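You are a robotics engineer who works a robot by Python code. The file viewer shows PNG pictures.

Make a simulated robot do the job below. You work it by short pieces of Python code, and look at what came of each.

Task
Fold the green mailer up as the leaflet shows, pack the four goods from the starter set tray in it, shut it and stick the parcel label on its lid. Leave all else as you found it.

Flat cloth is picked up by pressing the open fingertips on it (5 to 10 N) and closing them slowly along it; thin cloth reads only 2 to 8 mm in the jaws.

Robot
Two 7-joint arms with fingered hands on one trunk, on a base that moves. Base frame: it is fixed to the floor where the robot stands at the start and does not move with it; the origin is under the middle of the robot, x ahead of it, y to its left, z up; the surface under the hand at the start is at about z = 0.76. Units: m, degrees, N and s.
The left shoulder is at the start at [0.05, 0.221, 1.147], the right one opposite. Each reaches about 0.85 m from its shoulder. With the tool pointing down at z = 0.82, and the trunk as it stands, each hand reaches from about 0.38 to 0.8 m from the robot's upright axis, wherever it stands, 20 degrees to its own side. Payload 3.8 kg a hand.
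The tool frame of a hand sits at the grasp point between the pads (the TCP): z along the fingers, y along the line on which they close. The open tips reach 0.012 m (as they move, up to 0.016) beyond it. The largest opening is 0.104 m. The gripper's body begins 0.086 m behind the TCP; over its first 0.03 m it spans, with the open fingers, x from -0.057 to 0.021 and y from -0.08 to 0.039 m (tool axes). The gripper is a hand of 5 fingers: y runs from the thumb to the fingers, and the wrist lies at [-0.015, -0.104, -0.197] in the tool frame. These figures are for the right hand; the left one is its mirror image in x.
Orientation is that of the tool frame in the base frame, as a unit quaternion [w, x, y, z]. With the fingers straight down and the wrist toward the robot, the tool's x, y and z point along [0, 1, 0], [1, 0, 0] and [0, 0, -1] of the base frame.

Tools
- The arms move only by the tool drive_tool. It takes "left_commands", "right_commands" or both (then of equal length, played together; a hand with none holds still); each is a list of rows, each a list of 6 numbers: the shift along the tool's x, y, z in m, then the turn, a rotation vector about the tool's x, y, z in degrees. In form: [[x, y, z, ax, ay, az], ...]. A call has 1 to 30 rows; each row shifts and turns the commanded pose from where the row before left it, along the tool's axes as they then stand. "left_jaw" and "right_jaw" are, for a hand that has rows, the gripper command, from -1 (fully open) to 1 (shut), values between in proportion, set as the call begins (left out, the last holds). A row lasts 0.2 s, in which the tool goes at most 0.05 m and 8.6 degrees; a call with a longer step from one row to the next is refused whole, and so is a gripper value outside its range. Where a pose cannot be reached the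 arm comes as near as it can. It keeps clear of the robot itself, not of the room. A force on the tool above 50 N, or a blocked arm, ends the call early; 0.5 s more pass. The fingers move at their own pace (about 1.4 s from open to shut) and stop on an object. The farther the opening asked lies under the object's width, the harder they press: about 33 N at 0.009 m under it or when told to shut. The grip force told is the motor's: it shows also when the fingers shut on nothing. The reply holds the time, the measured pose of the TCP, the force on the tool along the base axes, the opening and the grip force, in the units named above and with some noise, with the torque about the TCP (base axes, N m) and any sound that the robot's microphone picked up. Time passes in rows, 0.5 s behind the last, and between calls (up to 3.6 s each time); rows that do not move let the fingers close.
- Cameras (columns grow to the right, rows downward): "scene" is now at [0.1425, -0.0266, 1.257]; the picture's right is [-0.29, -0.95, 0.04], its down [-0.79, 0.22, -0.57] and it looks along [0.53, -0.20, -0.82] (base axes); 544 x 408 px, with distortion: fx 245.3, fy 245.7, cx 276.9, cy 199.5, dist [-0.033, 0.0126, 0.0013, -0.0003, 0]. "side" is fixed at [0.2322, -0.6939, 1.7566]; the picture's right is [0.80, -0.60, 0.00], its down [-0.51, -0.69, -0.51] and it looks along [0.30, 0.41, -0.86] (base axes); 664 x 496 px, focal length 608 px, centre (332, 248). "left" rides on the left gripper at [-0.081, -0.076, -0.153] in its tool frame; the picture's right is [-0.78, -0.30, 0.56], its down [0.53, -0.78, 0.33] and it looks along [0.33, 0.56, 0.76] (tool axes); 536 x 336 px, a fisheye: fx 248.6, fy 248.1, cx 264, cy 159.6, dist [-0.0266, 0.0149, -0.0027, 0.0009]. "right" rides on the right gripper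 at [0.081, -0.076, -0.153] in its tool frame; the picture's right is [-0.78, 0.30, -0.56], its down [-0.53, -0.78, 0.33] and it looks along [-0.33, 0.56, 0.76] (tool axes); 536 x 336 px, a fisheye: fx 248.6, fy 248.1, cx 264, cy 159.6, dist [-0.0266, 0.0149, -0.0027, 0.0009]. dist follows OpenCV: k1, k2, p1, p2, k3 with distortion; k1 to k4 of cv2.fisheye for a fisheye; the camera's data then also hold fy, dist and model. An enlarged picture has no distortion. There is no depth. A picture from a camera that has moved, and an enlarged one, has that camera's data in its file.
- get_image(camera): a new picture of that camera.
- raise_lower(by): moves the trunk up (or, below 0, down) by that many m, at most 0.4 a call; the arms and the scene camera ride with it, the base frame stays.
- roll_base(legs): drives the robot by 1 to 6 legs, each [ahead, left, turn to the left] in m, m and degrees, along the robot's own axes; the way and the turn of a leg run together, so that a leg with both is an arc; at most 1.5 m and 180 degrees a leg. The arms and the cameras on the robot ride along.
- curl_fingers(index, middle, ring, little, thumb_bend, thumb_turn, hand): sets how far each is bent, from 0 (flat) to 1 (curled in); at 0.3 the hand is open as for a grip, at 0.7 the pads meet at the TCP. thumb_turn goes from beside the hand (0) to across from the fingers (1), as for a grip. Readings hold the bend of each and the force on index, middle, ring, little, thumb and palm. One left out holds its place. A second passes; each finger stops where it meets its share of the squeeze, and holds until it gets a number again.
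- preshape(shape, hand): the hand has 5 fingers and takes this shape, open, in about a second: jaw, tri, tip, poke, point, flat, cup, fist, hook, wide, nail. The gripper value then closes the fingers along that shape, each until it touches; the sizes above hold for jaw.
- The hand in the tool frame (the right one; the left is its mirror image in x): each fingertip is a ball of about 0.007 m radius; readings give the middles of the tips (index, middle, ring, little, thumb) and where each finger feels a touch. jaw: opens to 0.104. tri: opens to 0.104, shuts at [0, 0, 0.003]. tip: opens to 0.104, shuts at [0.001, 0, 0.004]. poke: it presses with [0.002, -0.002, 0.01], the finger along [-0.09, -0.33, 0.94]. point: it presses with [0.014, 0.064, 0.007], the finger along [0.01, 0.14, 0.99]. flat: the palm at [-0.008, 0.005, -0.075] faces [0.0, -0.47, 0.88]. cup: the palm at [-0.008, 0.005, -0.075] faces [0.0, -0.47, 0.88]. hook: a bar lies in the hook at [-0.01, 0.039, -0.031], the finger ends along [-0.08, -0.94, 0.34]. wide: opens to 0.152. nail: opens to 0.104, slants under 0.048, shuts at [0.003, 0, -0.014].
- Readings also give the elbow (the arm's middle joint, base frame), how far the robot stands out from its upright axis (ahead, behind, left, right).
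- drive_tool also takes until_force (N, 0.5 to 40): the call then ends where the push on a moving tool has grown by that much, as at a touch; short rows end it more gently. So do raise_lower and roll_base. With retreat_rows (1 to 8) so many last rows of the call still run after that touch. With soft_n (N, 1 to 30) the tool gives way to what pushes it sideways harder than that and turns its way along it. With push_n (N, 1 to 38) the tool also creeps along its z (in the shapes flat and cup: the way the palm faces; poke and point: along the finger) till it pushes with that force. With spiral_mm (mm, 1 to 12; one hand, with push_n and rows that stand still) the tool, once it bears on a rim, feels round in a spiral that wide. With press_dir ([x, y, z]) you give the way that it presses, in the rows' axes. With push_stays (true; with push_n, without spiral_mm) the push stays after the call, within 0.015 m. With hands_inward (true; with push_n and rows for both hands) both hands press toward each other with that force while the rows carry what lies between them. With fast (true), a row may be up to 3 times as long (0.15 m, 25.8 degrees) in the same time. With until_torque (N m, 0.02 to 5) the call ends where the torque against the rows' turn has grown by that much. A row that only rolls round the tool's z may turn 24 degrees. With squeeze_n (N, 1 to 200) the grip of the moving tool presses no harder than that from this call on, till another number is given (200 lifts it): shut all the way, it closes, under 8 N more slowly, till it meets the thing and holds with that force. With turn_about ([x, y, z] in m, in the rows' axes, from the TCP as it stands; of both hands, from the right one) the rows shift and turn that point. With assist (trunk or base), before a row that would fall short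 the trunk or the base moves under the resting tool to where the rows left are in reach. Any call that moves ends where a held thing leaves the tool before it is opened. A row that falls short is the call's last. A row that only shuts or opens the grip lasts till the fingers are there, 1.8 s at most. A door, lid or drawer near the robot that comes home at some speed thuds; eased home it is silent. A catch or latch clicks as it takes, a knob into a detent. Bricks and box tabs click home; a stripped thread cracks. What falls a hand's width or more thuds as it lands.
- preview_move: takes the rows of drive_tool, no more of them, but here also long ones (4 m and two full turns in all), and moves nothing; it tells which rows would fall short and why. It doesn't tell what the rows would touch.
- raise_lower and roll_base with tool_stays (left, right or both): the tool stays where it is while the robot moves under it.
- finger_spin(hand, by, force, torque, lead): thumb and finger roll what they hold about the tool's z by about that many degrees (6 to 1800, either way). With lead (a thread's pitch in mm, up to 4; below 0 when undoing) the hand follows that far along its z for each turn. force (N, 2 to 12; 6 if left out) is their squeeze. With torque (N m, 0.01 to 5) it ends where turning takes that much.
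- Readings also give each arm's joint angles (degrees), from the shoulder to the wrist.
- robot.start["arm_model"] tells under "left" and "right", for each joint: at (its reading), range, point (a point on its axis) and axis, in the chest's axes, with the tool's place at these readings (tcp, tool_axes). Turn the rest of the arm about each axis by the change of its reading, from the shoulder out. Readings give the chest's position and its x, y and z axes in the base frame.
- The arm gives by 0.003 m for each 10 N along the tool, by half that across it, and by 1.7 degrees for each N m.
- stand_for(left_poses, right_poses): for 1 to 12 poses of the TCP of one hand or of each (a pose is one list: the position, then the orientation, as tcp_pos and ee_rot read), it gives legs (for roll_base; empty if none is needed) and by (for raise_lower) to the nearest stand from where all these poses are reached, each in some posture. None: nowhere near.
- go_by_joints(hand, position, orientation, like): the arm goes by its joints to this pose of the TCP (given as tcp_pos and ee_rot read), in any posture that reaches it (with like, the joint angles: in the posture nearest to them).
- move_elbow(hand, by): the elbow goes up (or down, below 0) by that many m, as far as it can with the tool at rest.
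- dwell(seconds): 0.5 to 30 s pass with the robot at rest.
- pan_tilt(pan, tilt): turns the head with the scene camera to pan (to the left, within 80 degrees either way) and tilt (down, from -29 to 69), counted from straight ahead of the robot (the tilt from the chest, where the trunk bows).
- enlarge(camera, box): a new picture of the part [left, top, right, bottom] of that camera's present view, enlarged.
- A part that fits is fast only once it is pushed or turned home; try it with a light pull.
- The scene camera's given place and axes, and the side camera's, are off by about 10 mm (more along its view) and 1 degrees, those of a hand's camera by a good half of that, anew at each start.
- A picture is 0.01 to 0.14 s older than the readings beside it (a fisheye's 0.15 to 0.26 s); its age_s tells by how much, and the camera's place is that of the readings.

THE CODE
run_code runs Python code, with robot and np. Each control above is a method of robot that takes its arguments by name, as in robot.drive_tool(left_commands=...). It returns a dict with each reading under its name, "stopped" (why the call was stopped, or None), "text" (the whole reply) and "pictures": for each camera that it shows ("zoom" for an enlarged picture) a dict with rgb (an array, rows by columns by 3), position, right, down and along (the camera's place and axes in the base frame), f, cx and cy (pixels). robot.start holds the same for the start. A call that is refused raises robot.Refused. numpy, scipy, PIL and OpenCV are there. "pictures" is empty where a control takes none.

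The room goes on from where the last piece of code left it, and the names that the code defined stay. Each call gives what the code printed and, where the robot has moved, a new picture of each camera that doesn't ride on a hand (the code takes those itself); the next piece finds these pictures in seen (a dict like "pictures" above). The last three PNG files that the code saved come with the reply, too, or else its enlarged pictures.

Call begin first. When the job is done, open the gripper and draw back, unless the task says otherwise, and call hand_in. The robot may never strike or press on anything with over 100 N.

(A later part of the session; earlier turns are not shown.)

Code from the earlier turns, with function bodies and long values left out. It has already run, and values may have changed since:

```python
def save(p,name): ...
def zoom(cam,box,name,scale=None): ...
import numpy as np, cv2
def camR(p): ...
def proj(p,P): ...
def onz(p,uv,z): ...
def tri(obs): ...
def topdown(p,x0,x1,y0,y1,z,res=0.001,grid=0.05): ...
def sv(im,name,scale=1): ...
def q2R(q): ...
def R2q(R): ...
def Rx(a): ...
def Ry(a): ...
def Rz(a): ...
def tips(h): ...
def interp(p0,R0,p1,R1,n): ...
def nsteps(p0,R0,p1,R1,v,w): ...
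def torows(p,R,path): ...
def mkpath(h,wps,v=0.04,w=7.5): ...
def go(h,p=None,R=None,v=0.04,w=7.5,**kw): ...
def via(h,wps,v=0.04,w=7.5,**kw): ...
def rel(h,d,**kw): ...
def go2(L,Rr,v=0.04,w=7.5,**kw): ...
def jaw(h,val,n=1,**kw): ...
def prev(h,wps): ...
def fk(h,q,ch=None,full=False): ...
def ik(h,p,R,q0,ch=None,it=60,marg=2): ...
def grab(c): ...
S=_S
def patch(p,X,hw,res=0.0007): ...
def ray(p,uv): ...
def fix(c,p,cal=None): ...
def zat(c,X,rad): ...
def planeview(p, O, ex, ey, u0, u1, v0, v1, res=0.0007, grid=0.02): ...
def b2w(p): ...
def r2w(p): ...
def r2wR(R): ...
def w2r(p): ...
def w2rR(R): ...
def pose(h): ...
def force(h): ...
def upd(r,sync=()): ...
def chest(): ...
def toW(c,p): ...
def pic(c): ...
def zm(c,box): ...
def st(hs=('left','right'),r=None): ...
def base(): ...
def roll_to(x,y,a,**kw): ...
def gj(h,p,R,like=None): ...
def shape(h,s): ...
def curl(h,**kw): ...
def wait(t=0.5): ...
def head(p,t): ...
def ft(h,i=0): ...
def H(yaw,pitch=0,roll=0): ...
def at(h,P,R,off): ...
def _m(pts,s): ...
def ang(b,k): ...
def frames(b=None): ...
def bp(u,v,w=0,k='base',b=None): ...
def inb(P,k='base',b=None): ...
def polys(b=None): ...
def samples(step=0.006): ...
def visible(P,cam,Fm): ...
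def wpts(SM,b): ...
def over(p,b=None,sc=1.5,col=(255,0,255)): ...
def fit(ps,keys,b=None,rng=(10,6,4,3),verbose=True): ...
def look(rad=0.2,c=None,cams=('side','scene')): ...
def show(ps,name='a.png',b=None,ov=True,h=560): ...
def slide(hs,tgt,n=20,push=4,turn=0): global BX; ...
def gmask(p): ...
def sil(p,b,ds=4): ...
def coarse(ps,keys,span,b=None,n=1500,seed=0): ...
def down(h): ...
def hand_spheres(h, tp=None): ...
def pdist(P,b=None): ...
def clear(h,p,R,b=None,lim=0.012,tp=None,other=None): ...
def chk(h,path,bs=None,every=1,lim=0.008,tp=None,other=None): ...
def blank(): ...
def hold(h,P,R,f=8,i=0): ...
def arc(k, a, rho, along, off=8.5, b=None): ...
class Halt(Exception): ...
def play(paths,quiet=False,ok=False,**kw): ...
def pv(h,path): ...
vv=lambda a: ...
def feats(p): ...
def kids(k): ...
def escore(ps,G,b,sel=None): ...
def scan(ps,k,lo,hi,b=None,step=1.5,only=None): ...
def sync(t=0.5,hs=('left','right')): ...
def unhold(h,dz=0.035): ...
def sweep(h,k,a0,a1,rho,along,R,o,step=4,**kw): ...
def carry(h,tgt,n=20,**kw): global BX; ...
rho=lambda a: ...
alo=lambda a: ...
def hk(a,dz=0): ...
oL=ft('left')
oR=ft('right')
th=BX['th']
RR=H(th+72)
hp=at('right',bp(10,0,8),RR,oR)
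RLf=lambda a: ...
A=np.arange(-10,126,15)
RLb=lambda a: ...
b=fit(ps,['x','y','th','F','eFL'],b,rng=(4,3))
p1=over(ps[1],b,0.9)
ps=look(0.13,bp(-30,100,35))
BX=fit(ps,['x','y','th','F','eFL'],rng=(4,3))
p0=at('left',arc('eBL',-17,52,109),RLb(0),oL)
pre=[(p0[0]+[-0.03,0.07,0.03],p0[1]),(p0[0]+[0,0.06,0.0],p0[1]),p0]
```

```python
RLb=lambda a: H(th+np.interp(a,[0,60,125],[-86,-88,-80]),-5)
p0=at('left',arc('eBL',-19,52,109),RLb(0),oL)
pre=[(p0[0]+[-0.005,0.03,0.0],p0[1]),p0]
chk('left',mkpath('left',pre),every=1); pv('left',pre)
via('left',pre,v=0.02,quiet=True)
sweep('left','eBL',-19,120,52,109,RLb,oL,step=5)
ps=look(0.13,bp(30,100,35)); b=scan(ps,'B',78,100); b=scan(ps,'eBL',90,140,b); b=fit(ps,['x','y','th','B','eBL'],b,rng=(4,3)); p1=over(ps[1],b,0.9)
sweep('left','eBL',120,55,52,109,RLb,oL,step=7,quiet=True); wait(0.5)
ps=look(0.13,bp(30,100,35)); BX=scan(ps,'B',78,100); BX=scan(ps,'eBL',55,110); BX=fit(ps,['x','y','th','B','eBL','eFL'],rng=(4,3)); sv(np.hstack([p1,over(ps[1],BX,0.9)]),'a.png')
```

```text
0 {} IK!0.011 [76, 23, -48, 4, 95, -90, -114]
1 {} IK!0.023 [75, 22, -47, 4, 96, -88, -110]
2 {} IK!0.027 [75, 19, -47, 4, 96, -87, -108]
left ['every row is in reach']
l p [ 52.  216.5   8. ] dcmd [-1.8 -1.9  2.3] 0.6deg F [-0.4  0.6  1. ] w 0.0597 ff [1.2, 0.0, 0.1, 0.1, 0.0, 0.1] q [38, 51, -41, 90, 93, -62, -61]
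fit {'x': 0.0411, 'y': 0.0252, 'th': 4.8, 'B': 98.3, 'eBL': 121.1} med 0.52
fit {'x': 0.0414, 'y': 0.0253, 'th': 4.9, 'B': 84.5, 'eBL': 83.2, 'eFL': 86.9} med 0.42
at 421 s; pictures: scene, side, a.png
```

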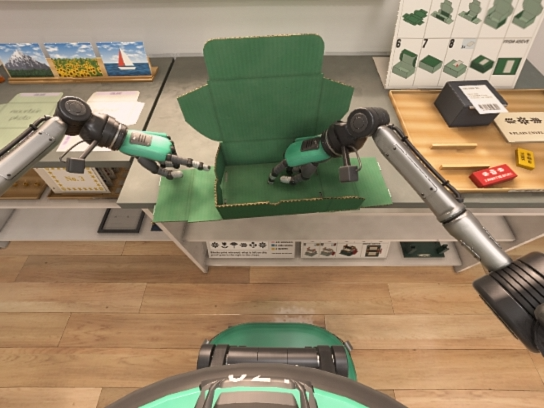

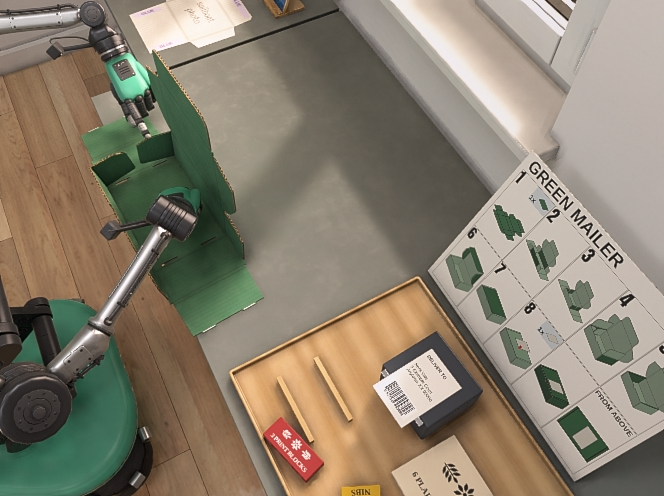

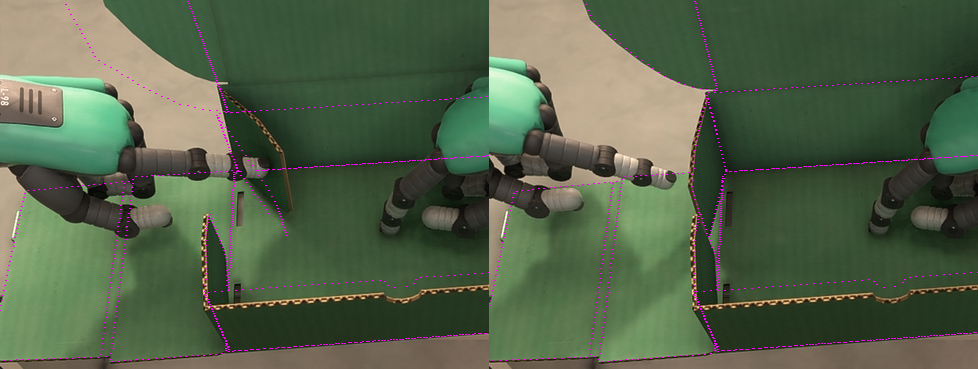

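```python
rel('left',[-0.01,0.06,0.10],quiet=True)
unhold('right',0.03); rel('right',[0,0,0.11],quiet=True); go('right',[-0.02,-0.26,0.15],H(65),quiet=True)
shape('left','point'); curl('right',index=0.0)
roll_to(-0.42,0.02,0.0)
oL=ft('left'); oR=ft('right'); th=BX['th']
RL=H(th-75); hp=at('left',bp(10,0,8),RL,oL); chk('left',[hp],lim=0.015)
go('left',*at('left',bp(10,0,140),RL,oL),quiet=True); go('left',*at('left',bp(10,0,35),RL,oL),quiet=True)
hold('left',bp(10,0,0),RL,f=12)
RRf=lambda a: H(th+np.interp(a,[0,60,125],[60,80,90]),-3)
p0=at('right',arc('eFR',-15,52,-111),RRf(0),oR)
pre=[(p0[0]+[-0.01,-0.03,0.09],p0[1]),p0]; chk('right',mkpath('right',pre),every=2)
via('right',pre,v=0.03,quiet=True)
sweep('right','eFR',-15,120,52,-111,RRf,oR,step=5)
sweep('right','eFR',120,55,52,-111,RRf,oR,step=7,quiet=True); wait(0.5)
ps=look(0.13,bp(-30,-100,35)); BX=scan(ps,'eFR',55,110); BX=fit(ps,['x','y','th','F','eFR'],rng=(4,3)); show(ps,h=350)
RRb=lambda a: H(np.interp(a,[0,60,125],[84,88,84]),-5)
p0=at('right',arc('eBR',-19,52,109),RRb(0),oR)
pre=[(S['cmd']['right'][0]+[0,-0.06,0.01],S['cmd']['right'][1]),(p0[0]+[-0.03,-0.045,0.01],p0[1]),(p0[0]+[-0.003,-0.03,0.0],p0[1]),p0]
chk('right',mkpath('right',pre),every=2); pv('right',pre)
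```

```text
base [-0.4212  0.0145  0.    ] None
0 {'base:f0': 0, 'table:f0': 2}  
l p [43.1 89.7  7.3] dcmd [0. 0. 0.] 0.0deg F [-0.6  3.8 11. ] w 0.0002 ff [10.8, 0.1, 0.1, 0.0, 0.0, 0.0] q [42, 42, -51, 102, 69, -58, -30]
0 {}  
2 {}  
4 {}  
5 {}  
r p [  42.1 -167.5    8.1] dcmd [ 0.3 -0.7  0.8] 0.4deg F [ 0.7 -0.3  1.1] w 0.0531 ff [0.9, 0.1, 0.0, 0.0, 0.1, 0.0] q [30, 34, -20, 90, 78, -89, -74]
fit {'x': 0.0426, 'y': 0.022, 'th': 4.5, 'F': 90.7, 'eFR': 82.0} med 0.41
0 {}  
2 {}  
4 {}  
6 {}  
right ['every row is in reach']
at 448 s; pictures: scene, side, a.png
```

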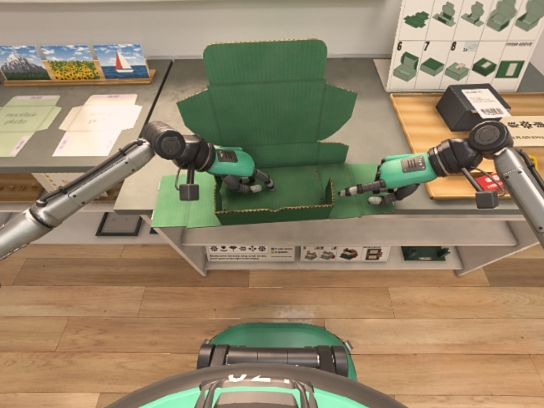

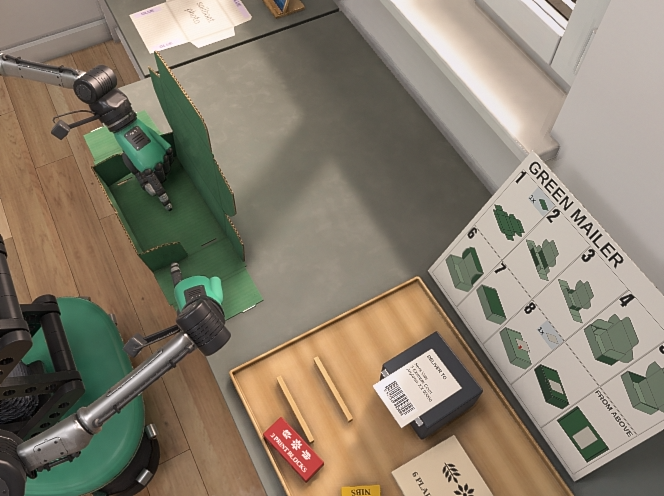

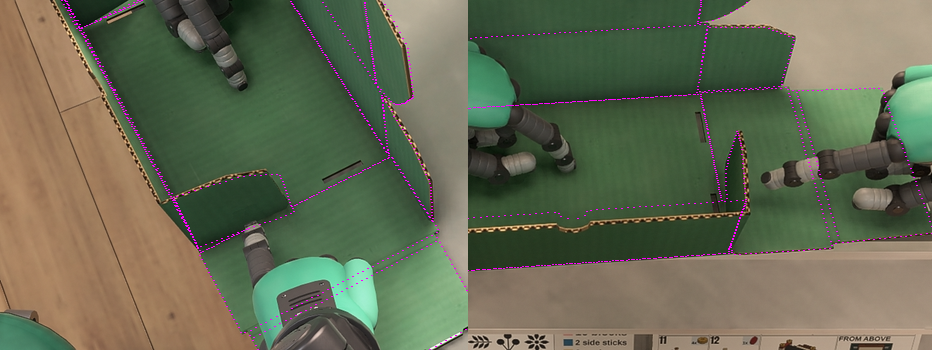

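```python
sweep('right','eFR',55,123,52,-111,RRf,oR,step=6,quiet=True)
sweep('right','eFR',123,55,52,-111,RRf,oR,step=7,quiet=True)
pre=[(S['cmd']['right'][0]+[0,-0.04,0.02],S['cmd']['right'][1]),(p0[0]+[-0.035,-0.04,0.02],p0[1]),(p0[0]+[-0.002,-0.03,0.012],p0[1]),p0]
chk('right',mkpath('right',pre,v=0.015),every=2)
via('right',pre,v=0.02,quiet=True)
sweep('right','eBR',-19,122,52,109,RRb,oR,step=5)
sweep('right','eBR',122,55,52,109,RRb,oR,step=7,quiet=True); wait(0.5)
ps=look(0.16,bp(0,-50,35)); BX=scan(ps,'B',78,100); BX=scan(ps,'eBR',55,110); BX=fit(ps,['x','y','th','F','B','eFR','eBR','lid'],rng=(4,3)); show(ps,h=400)
```

```text
0 {}  
2 {}  
4 {}  
6 {}  
8 {}  
10 {}  
12 {'eBR:f0': 3}  
14 {}  
16 {}  
r p [  84.6 -165.9    6.7] dcmd [ 0.9 -1.4 -0.1] 0.3deg F [-1.2 -1.7  0.1] w 0.0467 ff [1.4, 0.1, 0.0, 0.0, 0.0, 0.0] q [33, 31, -19, 83, 76, -84, -70]
fit {'x': 0.043, 'y': 0.0217, 'th': 4.3, 'F': 90.7, 'B': 85.7, 'eFR': 86.8, 'eBR': 83.8, 'lid': 2.4} med 0.54
at 467 s; pictures: scene, side, a.png
```

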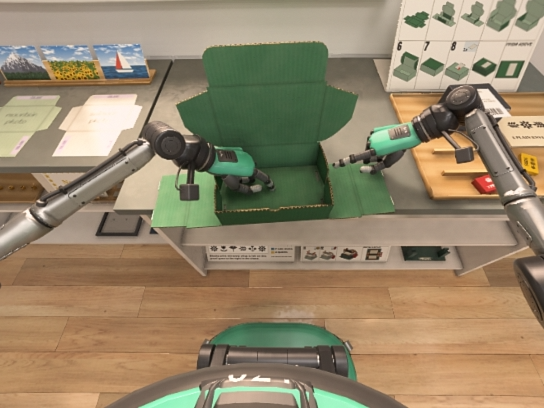

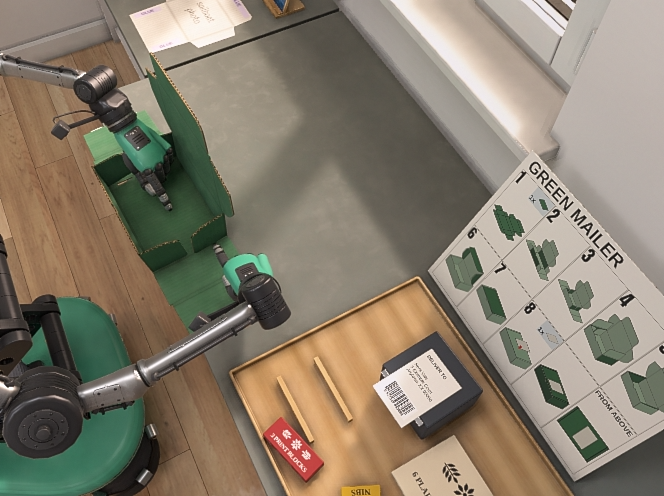

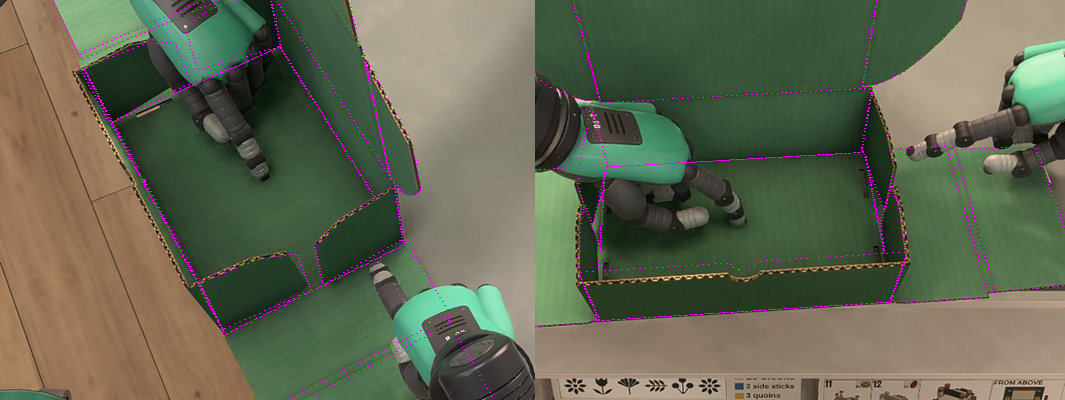

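```python
unhold('left',0.03); go('left',*at('left',bp(0,-35,22),RL,oL),quiet=True); hold('left',bp(0,-35,0),RL,f=14)
alo=lambda a: np.interp(a,[0,12,40,60],[-69,-66,-50,-5])
Rf=lambda a: H(np.interp(a,[0,30,65],[15,25,80]),np.interp(a,[0,60,90],[-16,-12,-5]))
A=np.arange(0,91,10)
chk('right',[at('right',arc('oR',a,56,alo(a)),Rf(a),oR) for a in A],[dict(BX,oR=a) for a in A])
pre=[(S['cmd']['right'][0]+[-0.02,-0.02,0.05],S['cmd']['right'][1]),at('right',bp(-115,-180,70),Rf(0),oR),at('right',bp(-105,-176,-19),Rf(0),oR),at('right',bp(-69,-174,-17),Rf(0),oR)]
chk('right',mkpath('right',pre),every=3); pv('right',pre); print(bp(-69,-174,-17))
```

```text
l p [39.4 50.2  4.9] dcmd [0. 0. 0.] 0.0deg F [-2.9  6.5 13.8] w 0.096 ff [13.5, 0.1, 0.0, 0.0, 0.0, 0.0] q [43, 36, -54, 102, 64, -59, -24]
0 {'oR:f0': -4, 'table:f0': 6}  
1 {'oR:f0': -3, 'table:f0': 4}  
2 {'oR:f0': -5, 'sR:f0': 4, 'table:f0': 7}  
3 {'oR:f0': -3, 'sR:f0': 2, 'iR:f0': 5}  
4 {'oR:f0': 0, 'sR:f0': 2, 'iR:f0': 3}  
5 {'oR:f0': 0, 'sR:f0': 7}  
6 {'oR:f0': 0}  
7 {'oR:f0': 0}  
8 {'oR:f0': 0}  
9 {'eFR:f0': -1, 'eBR:f0': 6, 'oR:f0': 0}  
0 {}  
3 {}  
6 {}  
9 {}  [-38, 22, 17, 142, 49, -50, -29]
12 {} IK!0.003 [-48, -2, 12, 142, 40, -40, -40]
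15 {'oR:f0': 5, 'table:f0': 6}  
right ['right hand would fall short: row 2 (row 2: joint 4 at its end (1 is at the shoulder); short by 0.034 m and 11.0 degrees; another posture of the arm reaches the last pose; with assist the robot looks for a place from which the rows are in reach)']
[-0.0127 -0.157  -0.0155]
at 471 s; pictures: scene, side
```

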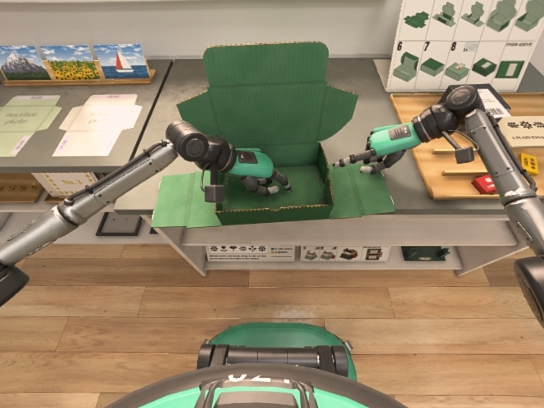

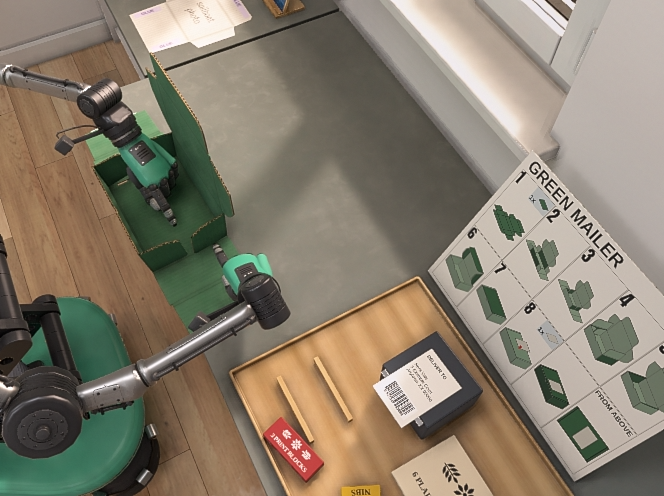

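```python
unhold('left',0.03); rel('left',[0,0,0.11],quiet=True); go('right',*pre[0],quiet=True); rel('right',[0,0,0.05],quiet=True)
roll_to(-0.51,0.015,0.0); head(0,45)
ps=look(0.2,bp(0,-50,35)); BX=fit(ps,['x','y','th'],rng=(4,3))
go('left',*at('left',bp(0,-35,150),RL,oL),quiet=True); go('left',*at('left',bp(0,-35,30),RL,oL),quiet=True); hold('left',bp(0,-35,0),RL,f=14)
pre=[at('right',bp(-115,-180,70),Rf(0),oR),at('right',bp(-100,-176,-17),Rf(0),oR)]
pv('right',pre); via('right',pre,v=0.03); wait(0.5); print(inb(tips('right')[0]))
go('right',*at('right',bp(-69,-174,-16),Rf(0),oR),v=0.006); print(inb(tips('right')[0]))
sweep('right','oR',-3,40,56,alo,Rf,oR,step=2.5); st('left')
ps=look(0.16,bp(0,-130,50)); b=scan(ps,'oR',10,60); b=fit(ps,['x','y','th','oR','sR','iR'],b,rng=(4,3)); show(ps,b=b,h=400)
```

```text
base [-0.5073  0.0191 -0.1   ] None
fit {'x': 0.0433, 'y': 0.0216, 'th': 4.3} med 0.56
l p [39.1 50.5  6.2] dcmd [0. 0. 0.] 0.0deg F [-1.1  5.6 13.2] w 0.0 ff [13.0, 0.0, 0.0, 0.0, 0.0, 0.0] q [51, 25, -50, 78, 69, -62, -38]
right ['every row is in reach']
r p [-122.4 -198.6  -66. ] dcmd [ 0.6 -3.1 -1.4] 0.4deg F [ 0.  -0.1 -0.1] w 0.0509 ff [0.1, 0.1, 0.0, 0.0, 0.0, 0.0] q [-26, 13, 3, 122, 26, -36, -17]
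[ -99.8 -179.6  -17.4]
r p [ -92.6 -191.9  -62.6] dcmd [-0.4 -0.7  1. ] 0.4deg F [-0.6 -0.3 -0.3] w 0.051 ff [0.1, 0.0, 0.1, 0.0, 0.0, 0.0] q [-19, 12, 1, 119, 25, -39, -16]
[ -69.7 -175.2  -14.1]
r p [ -51.3 -216.3  -13. ] dcmd [ 1.6 -1.4  1.1] 0.3deg F [ 0.9 -2.  -0.8] w 0.0507 ff [2.0, 0.1, 0.0, 0.0, 0.0, 0.1] q [-4, 36, 0, 111, 63, -52, -37]
l p [43.  46.8  5.4] dcmd [ 4.  -3.7 -0.8] 0.7deg F [ 3.8  1.8 15.3] w 0.0 ff [14.4, 0.1, 0.0, 0.1, 0.0, 0.0] q [51, 24, -50, 78, 69, -61, -38]
fit {'x': 0.0446, 'y': 0.02, 'th': 5.9, 'oR': 58.6, 'sR': -1.6, 'iR': 1.0} med 0.62
at 494 s; pictures: scene, side, a.png
```

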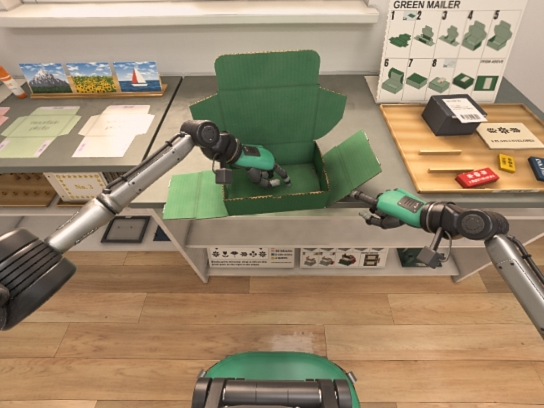

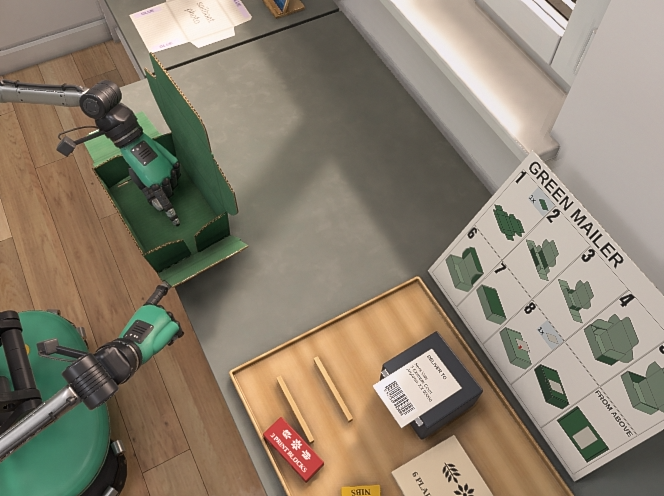

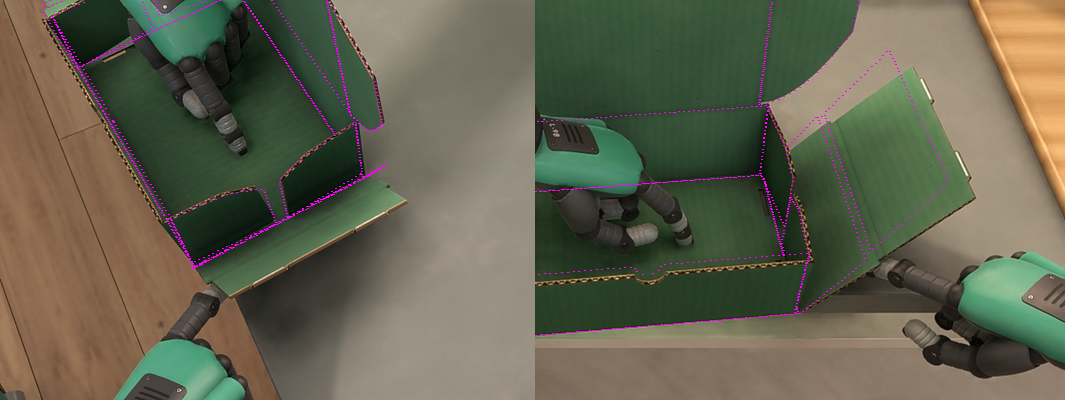

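```python
BX=fit(ps,['x','y','th','oR'],dict(BX,x=b['x'],y=b['y'],th=b['th'],oR=42),rng=(5,4,3))
sweep('right','oR',40,75,56,alo,Rf,oR,step=2)
sweep('right','oR',75,92,56,alo,Rf,oR,step=2); st('left')
ps=look(0.16,bp(0,-110,70)); b=fit(ps,['x','y','th','oR','sR','iR','B','lid'],dict(BX,oR=89),rng=(5,4,3)); show(ps,b=b,h=450)
```

```text
fit {'x': 0.045, 'y': 0.0193, 'th': 6.4, 'oR': 47.1} med 0.42
r p [  51.2 -215.4   17.2] dcmd [-0.8 -1.9  1.3] 0.4deg F [-1.2 -1.8 -1. ] w 0.0467 ff [1.7, 0.1, 0.0, 0.1, 0.0, 0.0] q [44, 31, -20, 64, 81, -84, -78]
r p [  50.  -201.5   27.4] dcmd [ 0.2 -2.   1.4] 0.4deg F [-0.5 -1.8 -0.2] w 0.0511 ff [1.3, 0.1, 0.0, 0.1, 0.0, 0.1] q [45, 31, -22, 68, 78, -84, -73]
l p [41.2 46.5  4.2] dcmd [ 2.1 -3.9 -2. ] 0.6deg F [ 1.9 -0.3 14.6] w 0.096 ff [14.6, 0.0, 0.0, 0.0, 0.0, 0.0] q [51, 24, -50, 78, 69, -61, -38]
fit {'x': 0.0451, 'y': 0.0188, 'th': 6.3, 'oR': 92.8, 'sR': -53.2, 'iR': 49.0, 'B': 85.4, 'lid': 2.9} med 0.63
at 501 s; pictures: scene, side, a.png
```

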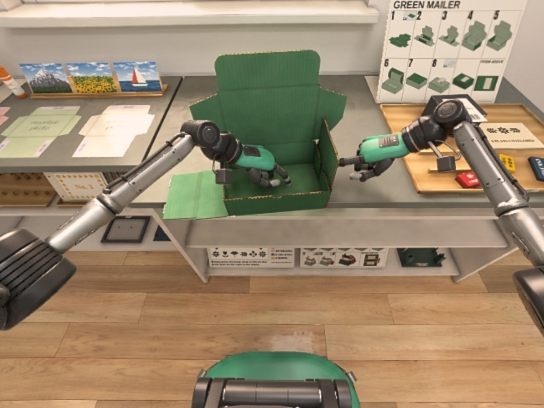

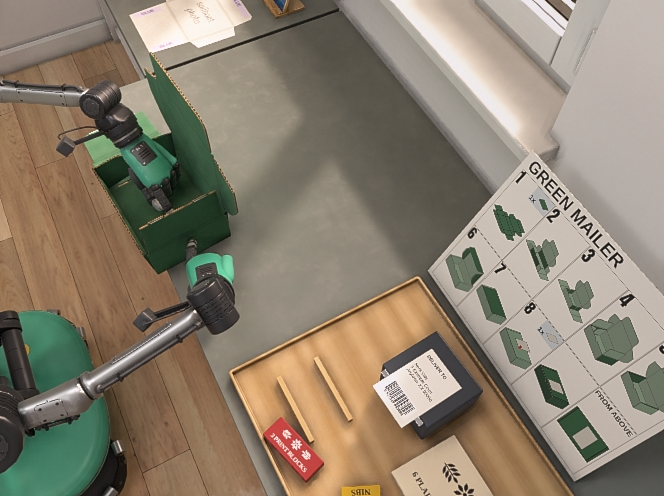

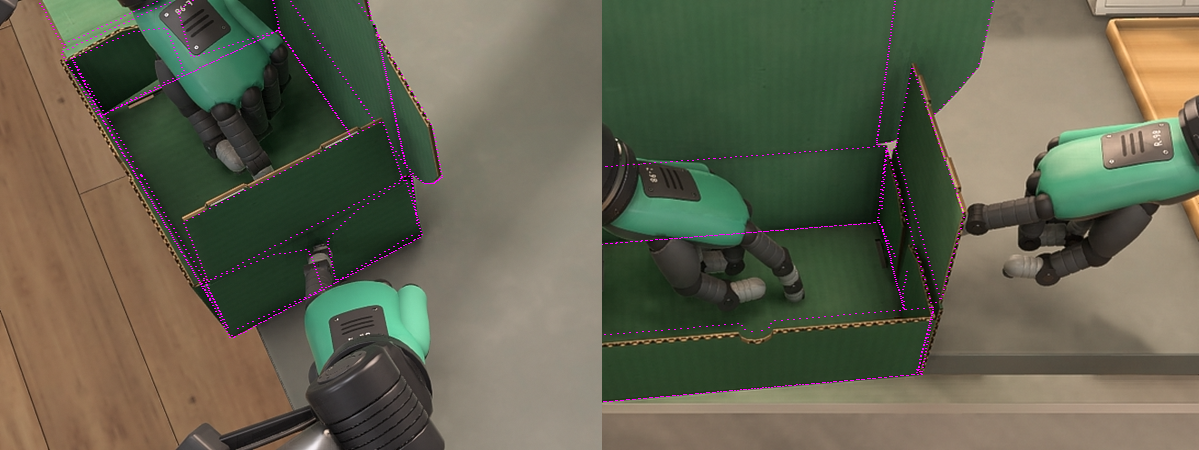

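```python
BX.update(x=b['x'],y=b['y'],th=b['th'],rR=0.,rL=0.)
sweep('right','oR',92,97,56,alo,Rf,oR,step=1)
ps=look(0.14,bp(0,-110,70)); b=fit(ps,['x','y','th','oR','rR'],dict(BX,oR=90),rng=(4,3)); p1=over(ps[1],b,0.9)
sweep('right','oR',97,62,56,-5,H(80,-10),oR,step=4,quiet=True)
rel('right',[-0.01,-0.04,0.0],v=0.01,quiet=True); rel('right',[-0.01,-0.03,0.01],v=0.01,quiet=True); wait(0.5)
ps=look(0.14,bp(0,-130,70)); BX=coarse(ps,['oR'],[10],dict(b,oR=58),n=60); BX=fit(ps,['x','y','th','oR','rR','eFR','eBR'],rng=(5,4,3)); sv(np.hstack([p1,over(ps[1],BX,0.9)]),'a.png')
```

```text
r p [  49.7 -199.    25.9] dcmd [ 0.8 -3.8 -0.4] 0.5deg F [ 1.7 -4.9 -0.2] w 0.0467 ff [4.3, 0.0, 0.1, 0.0, 0.0, 0.0] q [45, 31, -22, 69, 78, -84, -72]
fit {'x': 0.0435, 'y': 0.0197, 'th': 6.0, 'oR': 90.9, 'rR': -0.9} med 0.55
fit {'x': 0.0428, 'y': 0.0203, 'th': 5.5, 'oR': 62.6, 'rR': 2.4, 'eFR': 90.2, 'eBR': 87.8} med 0.45
at 509 s; pictures: scene, side, a.png
```

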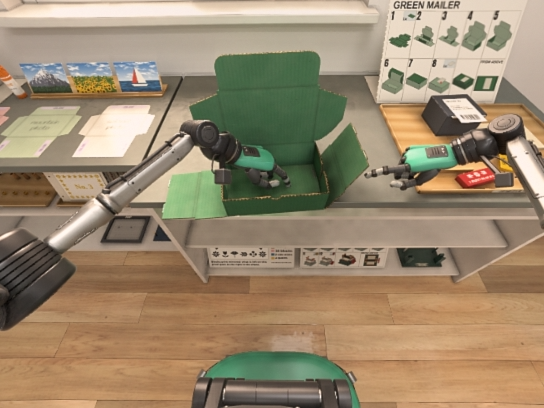

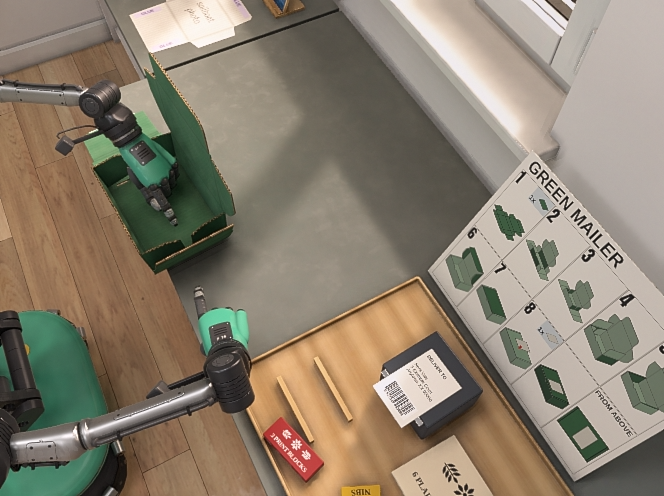

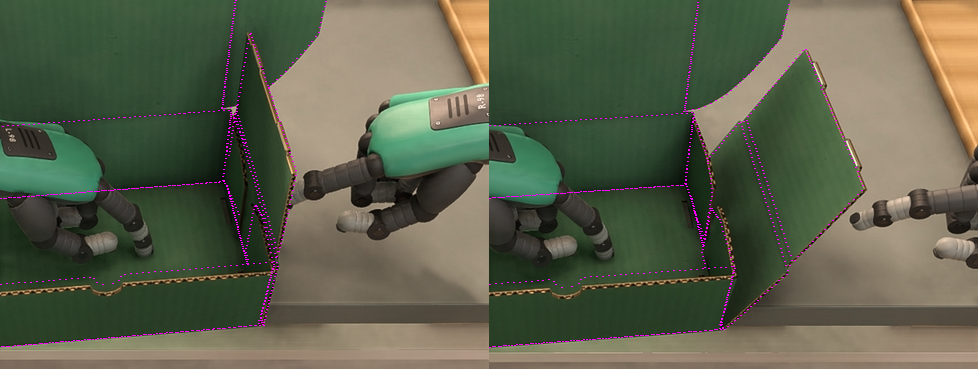

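```python
unhold('left',0.03); rel('left',[0,0,0.11],quiet=True); go('left',[-0.06,0.28,0.14],H(-30,-10),quiet=True)
rel('right',[0,-0.01,0.17],quiet=True)
shape('right','point'); curl('left',index=0.0); sync()
oL=ft('left'); oR=ft('right'); th=BX['th']
RR=H(th+66); hp=at('right',bp(3,30,8),RR,oR); chk('right',[hp],lim=0.015)
alo=lambda a: np.interp(a,[0,12,40,60],[-60,-58,-45,-5])
Lf=lambda a: H(np.interp(a,[0,30,65],[-10,-20,-72]),np.interp(a,[0,60,90],[-16,-12,-5]))
A=np.arange(0,91,15)
chk('left',[at('left',arc('oL',a,56,alo(a)),Lf(a),oL) for a in A],[dict(BX,oL=a) for a in A],other=hp)
go('right',*at('right',bp(3,30,180),RR,oR),quiet=True); go('right',*at('right',bp(3,30,30),RR,oR),quiet=True); hold('right',bp(3,30,0),RR,f=14)
pre=[at('left',bp(-115,180,70),Lf(0),oL),at('left',bp(-100,176,-20),Lf(0),oL)]
pv('left',pre); print(bp(-60,174,-18))
```

```text
0 {'base:f0': 0, 'table:f0': 2}  
0 {'oL:f0': -8, 'sL:f0': 6}  
1 {'oL:f0': -7, 'sL:f0': 1, 'iL:f0': 6}  
2 {'oL:f0': -6, 'sL:f0': -6, 'iL:f0': -1}  
3 {'oL:f0': 0, 'sL:f0': 4, 'iL:f0': 5}  
4 {'oL:f0': 0}  
5 {'oL:f0': 0}  
6 {'eFL:f0': -1, 'eBL:f0': 6, 'oL:f0': 0}  
r p [ 37.1 -11.3   5.9] dcmd [0. 0. 0.] 0.0deg F [-2.  -3.9 13.2] w 0.0 ff [12.9, 0.0, 0.0, 0.0, 0.0, 0.1] q [45, 18, -39, 78, 61, -69, -43]
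left ['left hand would fall short: row 1 (row 1: joint 4 at its end (1 is at the shoulder); short by 0.044 m and 5.0 degrees; another posture of the arm reaches the last pose; with assist the robot looks for a place from which the rows are in reach)']
[-0.0335  0.1878 -0.0165]
at 524 s; pictures: scene, side
```

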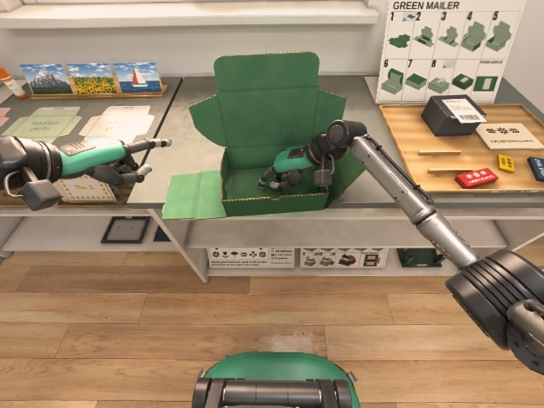

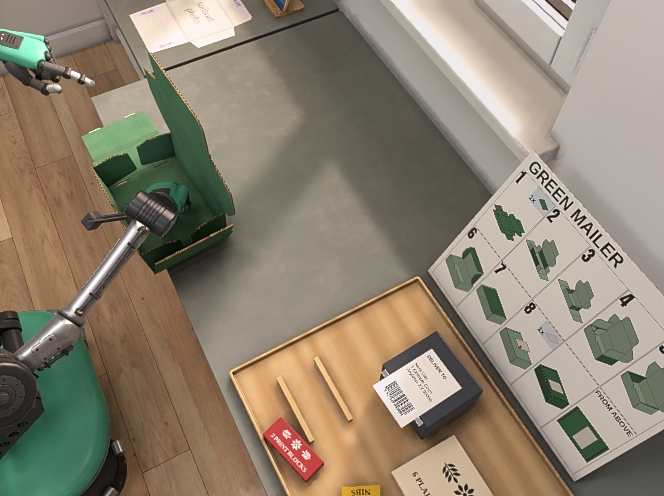

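```python
alo=lambda a: np.interp(a,[0,12,40,60],[-65,-63,-50,-5])
Lf=lambda a: H(np.interp(a,[0,30,65],[-14,-18,-72]),np.interp(a,[0,60,90],[-16,-12,-5]))
pre=[at('left',bp(-40,200,55),Lf(0),oL),at('left',bp(-97,178,28),Lf(0),oL),at('left',bp(-98,176,-18),Lf(0),oL)]
chk('left',mkpath('left',pre,v=0.02),every=3); pv('left',pre)
via('left',pre,v=0.02); wait(0.5)
go('left',*at('left',bp(-65,174,-18),Lf(0),oL),v=0.006); print(inb(tips('left')[0]))
sweep('left','oL',-4,40,56,alo,Lf,oL,step=2.5); 
sweep('left','oL',40,75,56,alo,Lf,oL,step=2)
ps=look(0.16,bp(0,110,70)); b=fit(ps,['x','y','th','oL'],dict(BX,oL=75),rng=(6,4,3)); show(ps,b=b,h=400)
```

```text
0 {}  
3 {}  
6 {}  
9 {}  
12 {}  
14 {}  
left ['every row is in reach']
l p [-150.2  222.2  -64.9] dcmd [1.5 4.2 1.6] 0.3deg F [0.1 0.2 0.1] w 0.0513 ff [0.0, 0.0, 0.1, 0.0, 0.0, 0.0] q [-6, 68, -42, 125, -28, -37, 83]
l p [-115.8  221.9  -67.1] dcmd [ 2.9  2.8 -0.6] 0.1deg F [-0.   0.9  0.2] w 0.0508 ff [0.3, 0.0, 0.1, 0.1, 0.0, 0.0] q [1, 65, -44, 121, -20, -35, 77]
[-62.  176.3 -18.6]
l p [-87.4 242.8 -15. ] dcmd [ 2.3  3.7 -0. ] 0.3deg F [-1.5  0.8 -0.9] w 0.053 ff [1.8, 0.0, 0.0, 0.0, 0.0, 0.0] q [25, 79, -57, 120, 25, -16, 39]
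l p [  9.7 255.1  15.3] dcmd [2.6 4.8 0.3] 0.2deg F [ 1.3  1.5 -0.7] w 0.0511 ff [2.1, 0.0, 0.1, 0.0, 0.1, 0.1] q [63, 60, -74, 83, 120, -50, -72]
fit {'x': 0.0441, 'y': 0.0221, 'th': 4.7, 'oL': 82.4} med 0.54
at 539 s; pictures: scene, side, a.png
```

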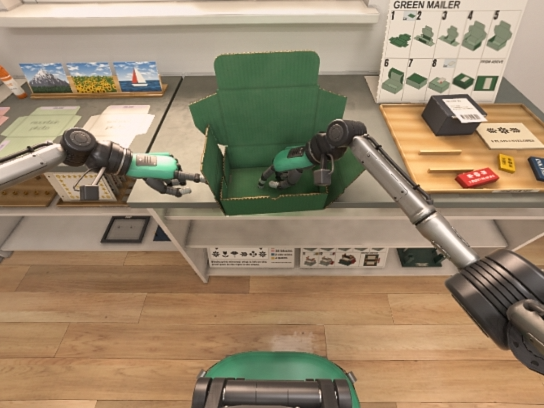

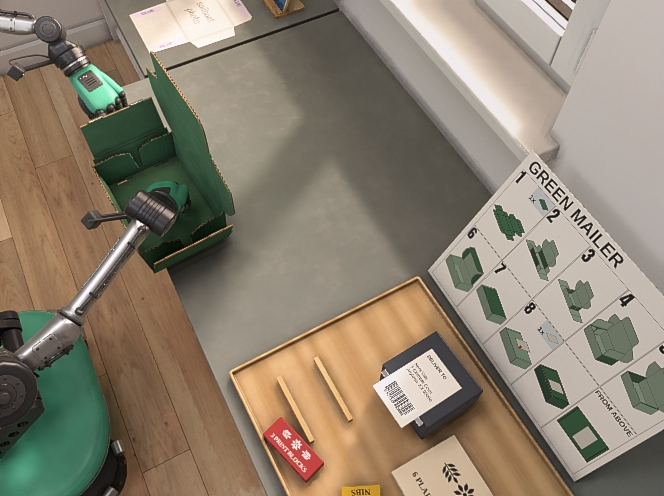

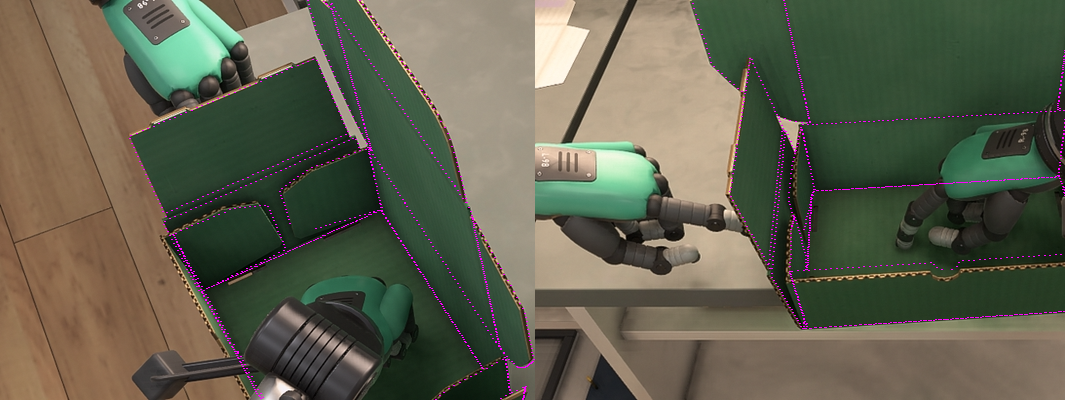

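```python
BX.update(x=b['x'],y=b['y'],th=b['th'])
sweep('left','oL',75,89,56,alo,Lf,oL,step=1.5)
ps=look(0.14,bp(0,110,70)); b=fit(ps,['x','y','th','oL','rL'],dict(BX,oL=90),rng=(4,3))
sweep('left','oL',89,58,56,-5,H(-72,-10),oL,step=4,quiet=True)
rel('left',[-0.01,0.04,0.0],v=0.01,quiet=True); rel('left',[-0.01,0.03,0.02],v=0.01,quiet=True)
unhold('right',0.03); go('right',*at('right',bp(3,0,22),RR,oR),quiet=True); hold('right',bp(3,0,0),RR,f=12)
ps=look(0.18,bp(0,60,70)); BX=coarse(ps,['oL'],[10],dict(b,oL=60),n=60); BX=fit(ps,['x','y','th','oL','rL','eFL','eBL','B','F','lid'],rng=(5,4,3)); show(ps,h=400)
def roll_pt(s,phi,r,u,off=9.5):
    # point off the inner panel's outer face; phi = angle of the inner panel from upright, r from the spine
    k='L' if s>0 else 'R'; b=dict(BX,**{'o'+k:90.,'r'+k:phi}); return bp(u,s*(200.5+r),-off,'i'+k,b),b
Lr=lambda ph: H(th-86,np.interp(ph,[0,40,90,120],[-10,-5,14,28]))
PH=np.arange(0,121,20)
chk('left',[at('left',roll_pt(1,ph,48,-10)[0],Lr(ph),oL) for ph in PH],[roll_pt(1,ph,48,-10)[1] for ph in PH])
```

```text
l p [ 12.9 246.   24. ] dcmd [ 2.2  4.9 -0.2] 0.3deg F [-1.5  4.9 -0.6] w 0.0551 ff [4.7, 0.0, 0.0, 0.0, 0.0, 0.0] q [66, 59, -75, 84, 115, -51, -66]
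fit {'x': 0.0439, 'y': 0.0234, 'th': 4.5, 'oL': 93.8, 'rL': -4.8} med 0.49
r p [ 38.9 -40.7   6.8] dcmd [0. 0. 0.] 0.0deg F [-1.5 -4.8 11.8] w 0.0 ff [11.8, 0.0, 0.0, 0.0, 0.0, 0.0] q [45, 21, -37, 79, 63, -70, -45]
fit {'x': 0.0432, 'y': 0.0195, 'th': 4.9, 'oL': 54.2, 'rL': 1.9, 'eFL': 85.4, 'eBL': 85.0, 'B': 85.6, 'F': 90.2, 'lid': 3.0} med 0.48
0 {'iL:f0': 1}  
1 {'iL:f0': 1}  
2 {'iL:f0': 1}  
3 {'iL:f0': 2}  
4 {'iL:f0': 2}  
5 {'iL:f0': 2}  
6 {'iL:f0': 2}
at 552 s; pictures: scene, side, a.png
```

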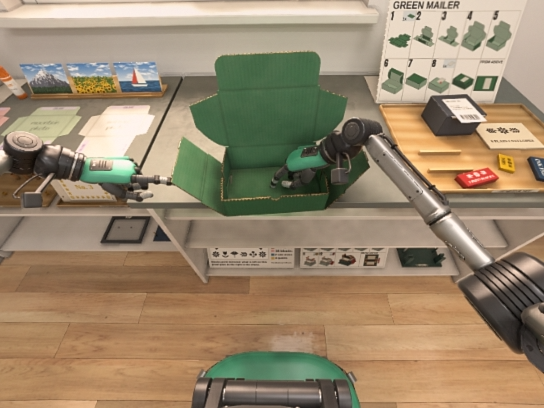

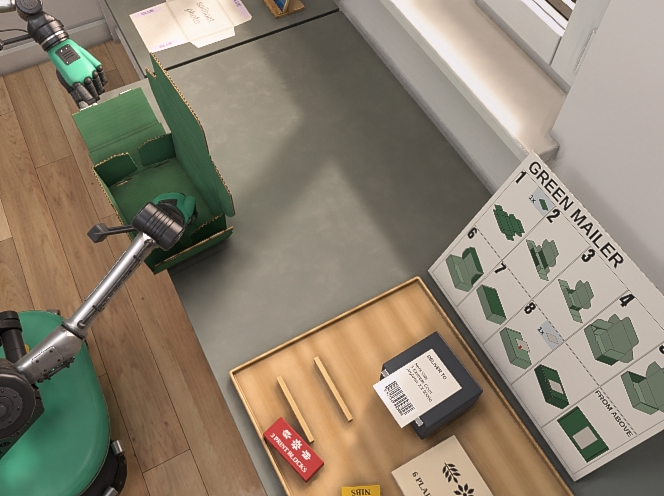

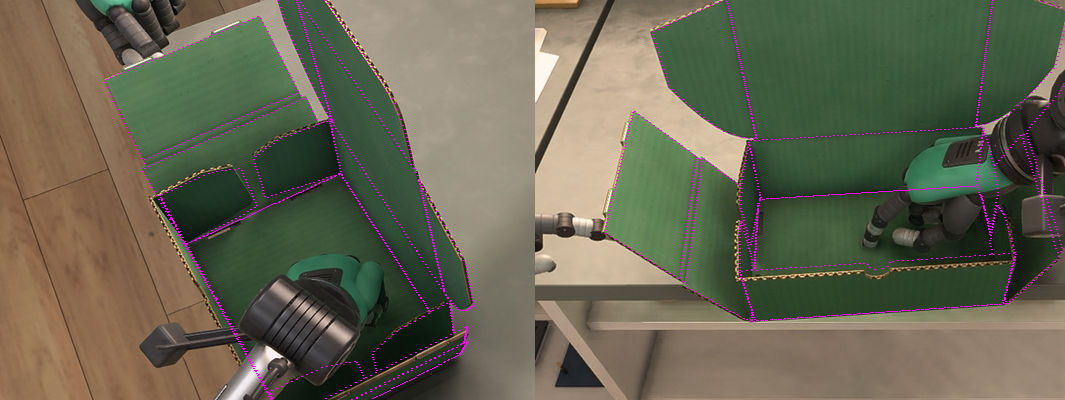

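```python
R0=Lr(0)
p0=at('left',arc('oL',46,128,-10,b=dict(BX,rL=0)),R0,oL)
pre=[(p0[0]+[0,0.03,0],R0),p0]; chk('left',mkpath('left',pre,v=0.02),every=2)
via('left',pre,v=0.02,quiet=True)
path=[at('left',arc('oL',a,128,-10,off=9.5,b=dict(BX,rL=0)),R0,oL) for a in np.arange(48,91,3)]
path+=[at('left',roll_pt(1,ph,46,-10)[0],Lr(ph),oL) for ph in np.arange(4,61,4)]
play({'left':path}); st('right')
ps=look(0.14,bp(0,80,80)); b=fit(ps,['x','y','th','oL','rL','B','F'],dict(BX,oL=90,rL=62),rng=(6,4,3)); show(ps,b=b,h=450)
```

```text
0 {}  
2 {}  
3 {}  
l p [ 24.4 195.7  94.9] dcmd [2.6 0.1 0.7] 0.7deg F [0.8 1.4 3.1] w 0.0502 ff [2.7, 0.0, 0.0, 0.0, 0.0, 0.0] q [79, 52, -77, 86, 106, -64, -55]
r p [ 38.8 -40.4   6.8] dcmd [-0.   0.3  0. ] 0.3deg F [-0.5 -3.5 12.2] w 0.0 ff [11.7, 0.0, 0.0, 0.0, 0.1, 0.0] q [45, 21, -37, 79, 63, -70, -45]
fit {'x': 0.0425, 'y': 0.0207, 'th': 4.8, 'oL': 89.4, 'rL': 58.4, 'B': 85.3, 'F': 85.8} med 0.46
at 560 s; pictures: scene, side, a.png
```

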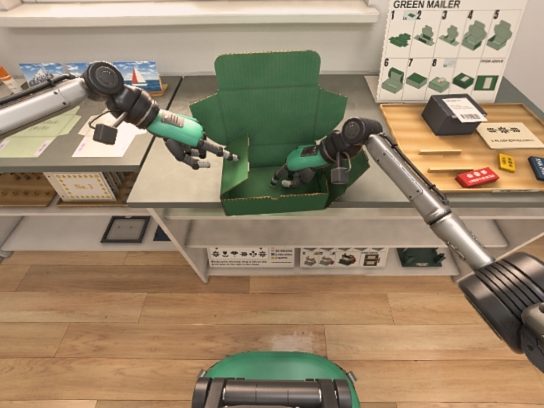

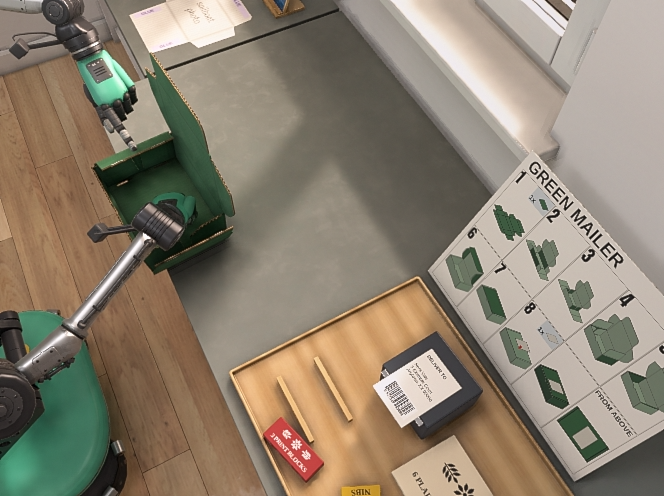

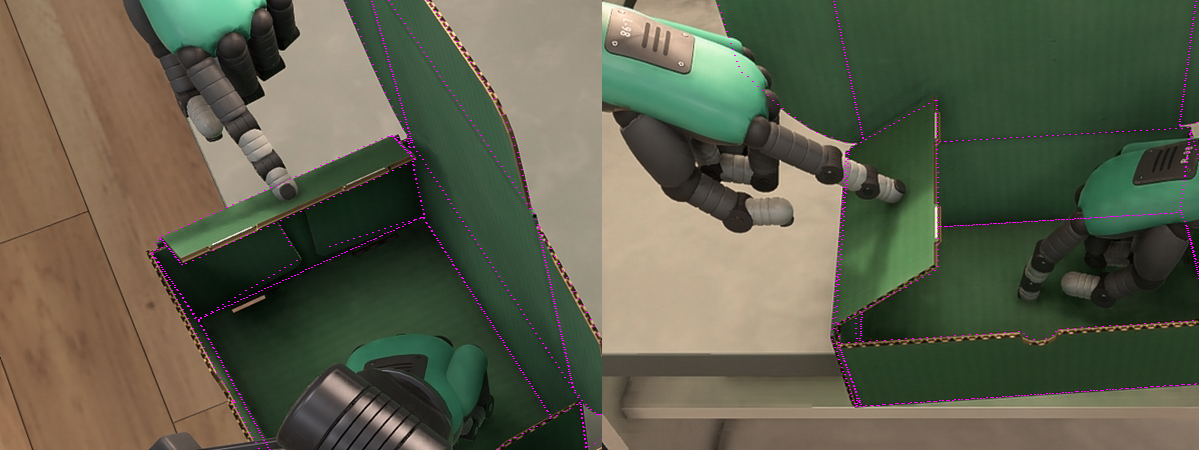

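```python
BX.update(x=b['x'],y=b['y'],th=b['th'])
play({'left':[at('left',roll_pt(1,ph,46,-10)[0],Lr(ph),oL) for ph in np.arange(63,94,3)]})
play({'left':[at('left',roll_pt(1,ph,46,-10)[0],Lr(ph),oL) for ph in np.arange(96,118,3)]}); st('right')
ps=look(0.13,bp(0,80,60)); b=fit(ps,['x','y','th','oL','rL','B','F'],dict(BX,oL=86,rL=115,F=87),rng=(8,6,4,3)); show(ps,b=b,h=450)
```

```text
l p [ 24.3 186.   92.5] dcmd [ 2.4 -0.1  1.6] 0.4deg F [ 0.9 -0.8  2.9] w 0.045 ff [2.5, 0.1, 0.1, 0.1, 0.1, 0.1] q [84, 45, -82, 85, 95, -70, -44]
l p [ 24.  184.2  90.1] dcmd [1.8 0.1 0.5] 0.5deg F [ 0.1 -1.5  1.7] w 0.0527 ff [2.3, 0.1, 0.1, 0.0, 0.0, 0.0] q [88, 39, -88, 82, 90, -76, -38]
r p [ 38.9 -40.3   6.6] dcmd [ 0.   0.4 -0.2] 0.4deg F [-0.3 -3.  12. ] w 0.0 ff [11.6, 0.1, 0.0, 0.0, 0.1, 0.1] q [44, 21, -37, 78, 63, -70, -45]
fit {'x': 0.0418, 'y': 0.0227, 'th': 4.8, 'oL': 87.6, 'rL': 92.3, 'B': 84.9, 'F': 87.4} med 0.32
at 565 s; pictures: scene, side, a.png
```

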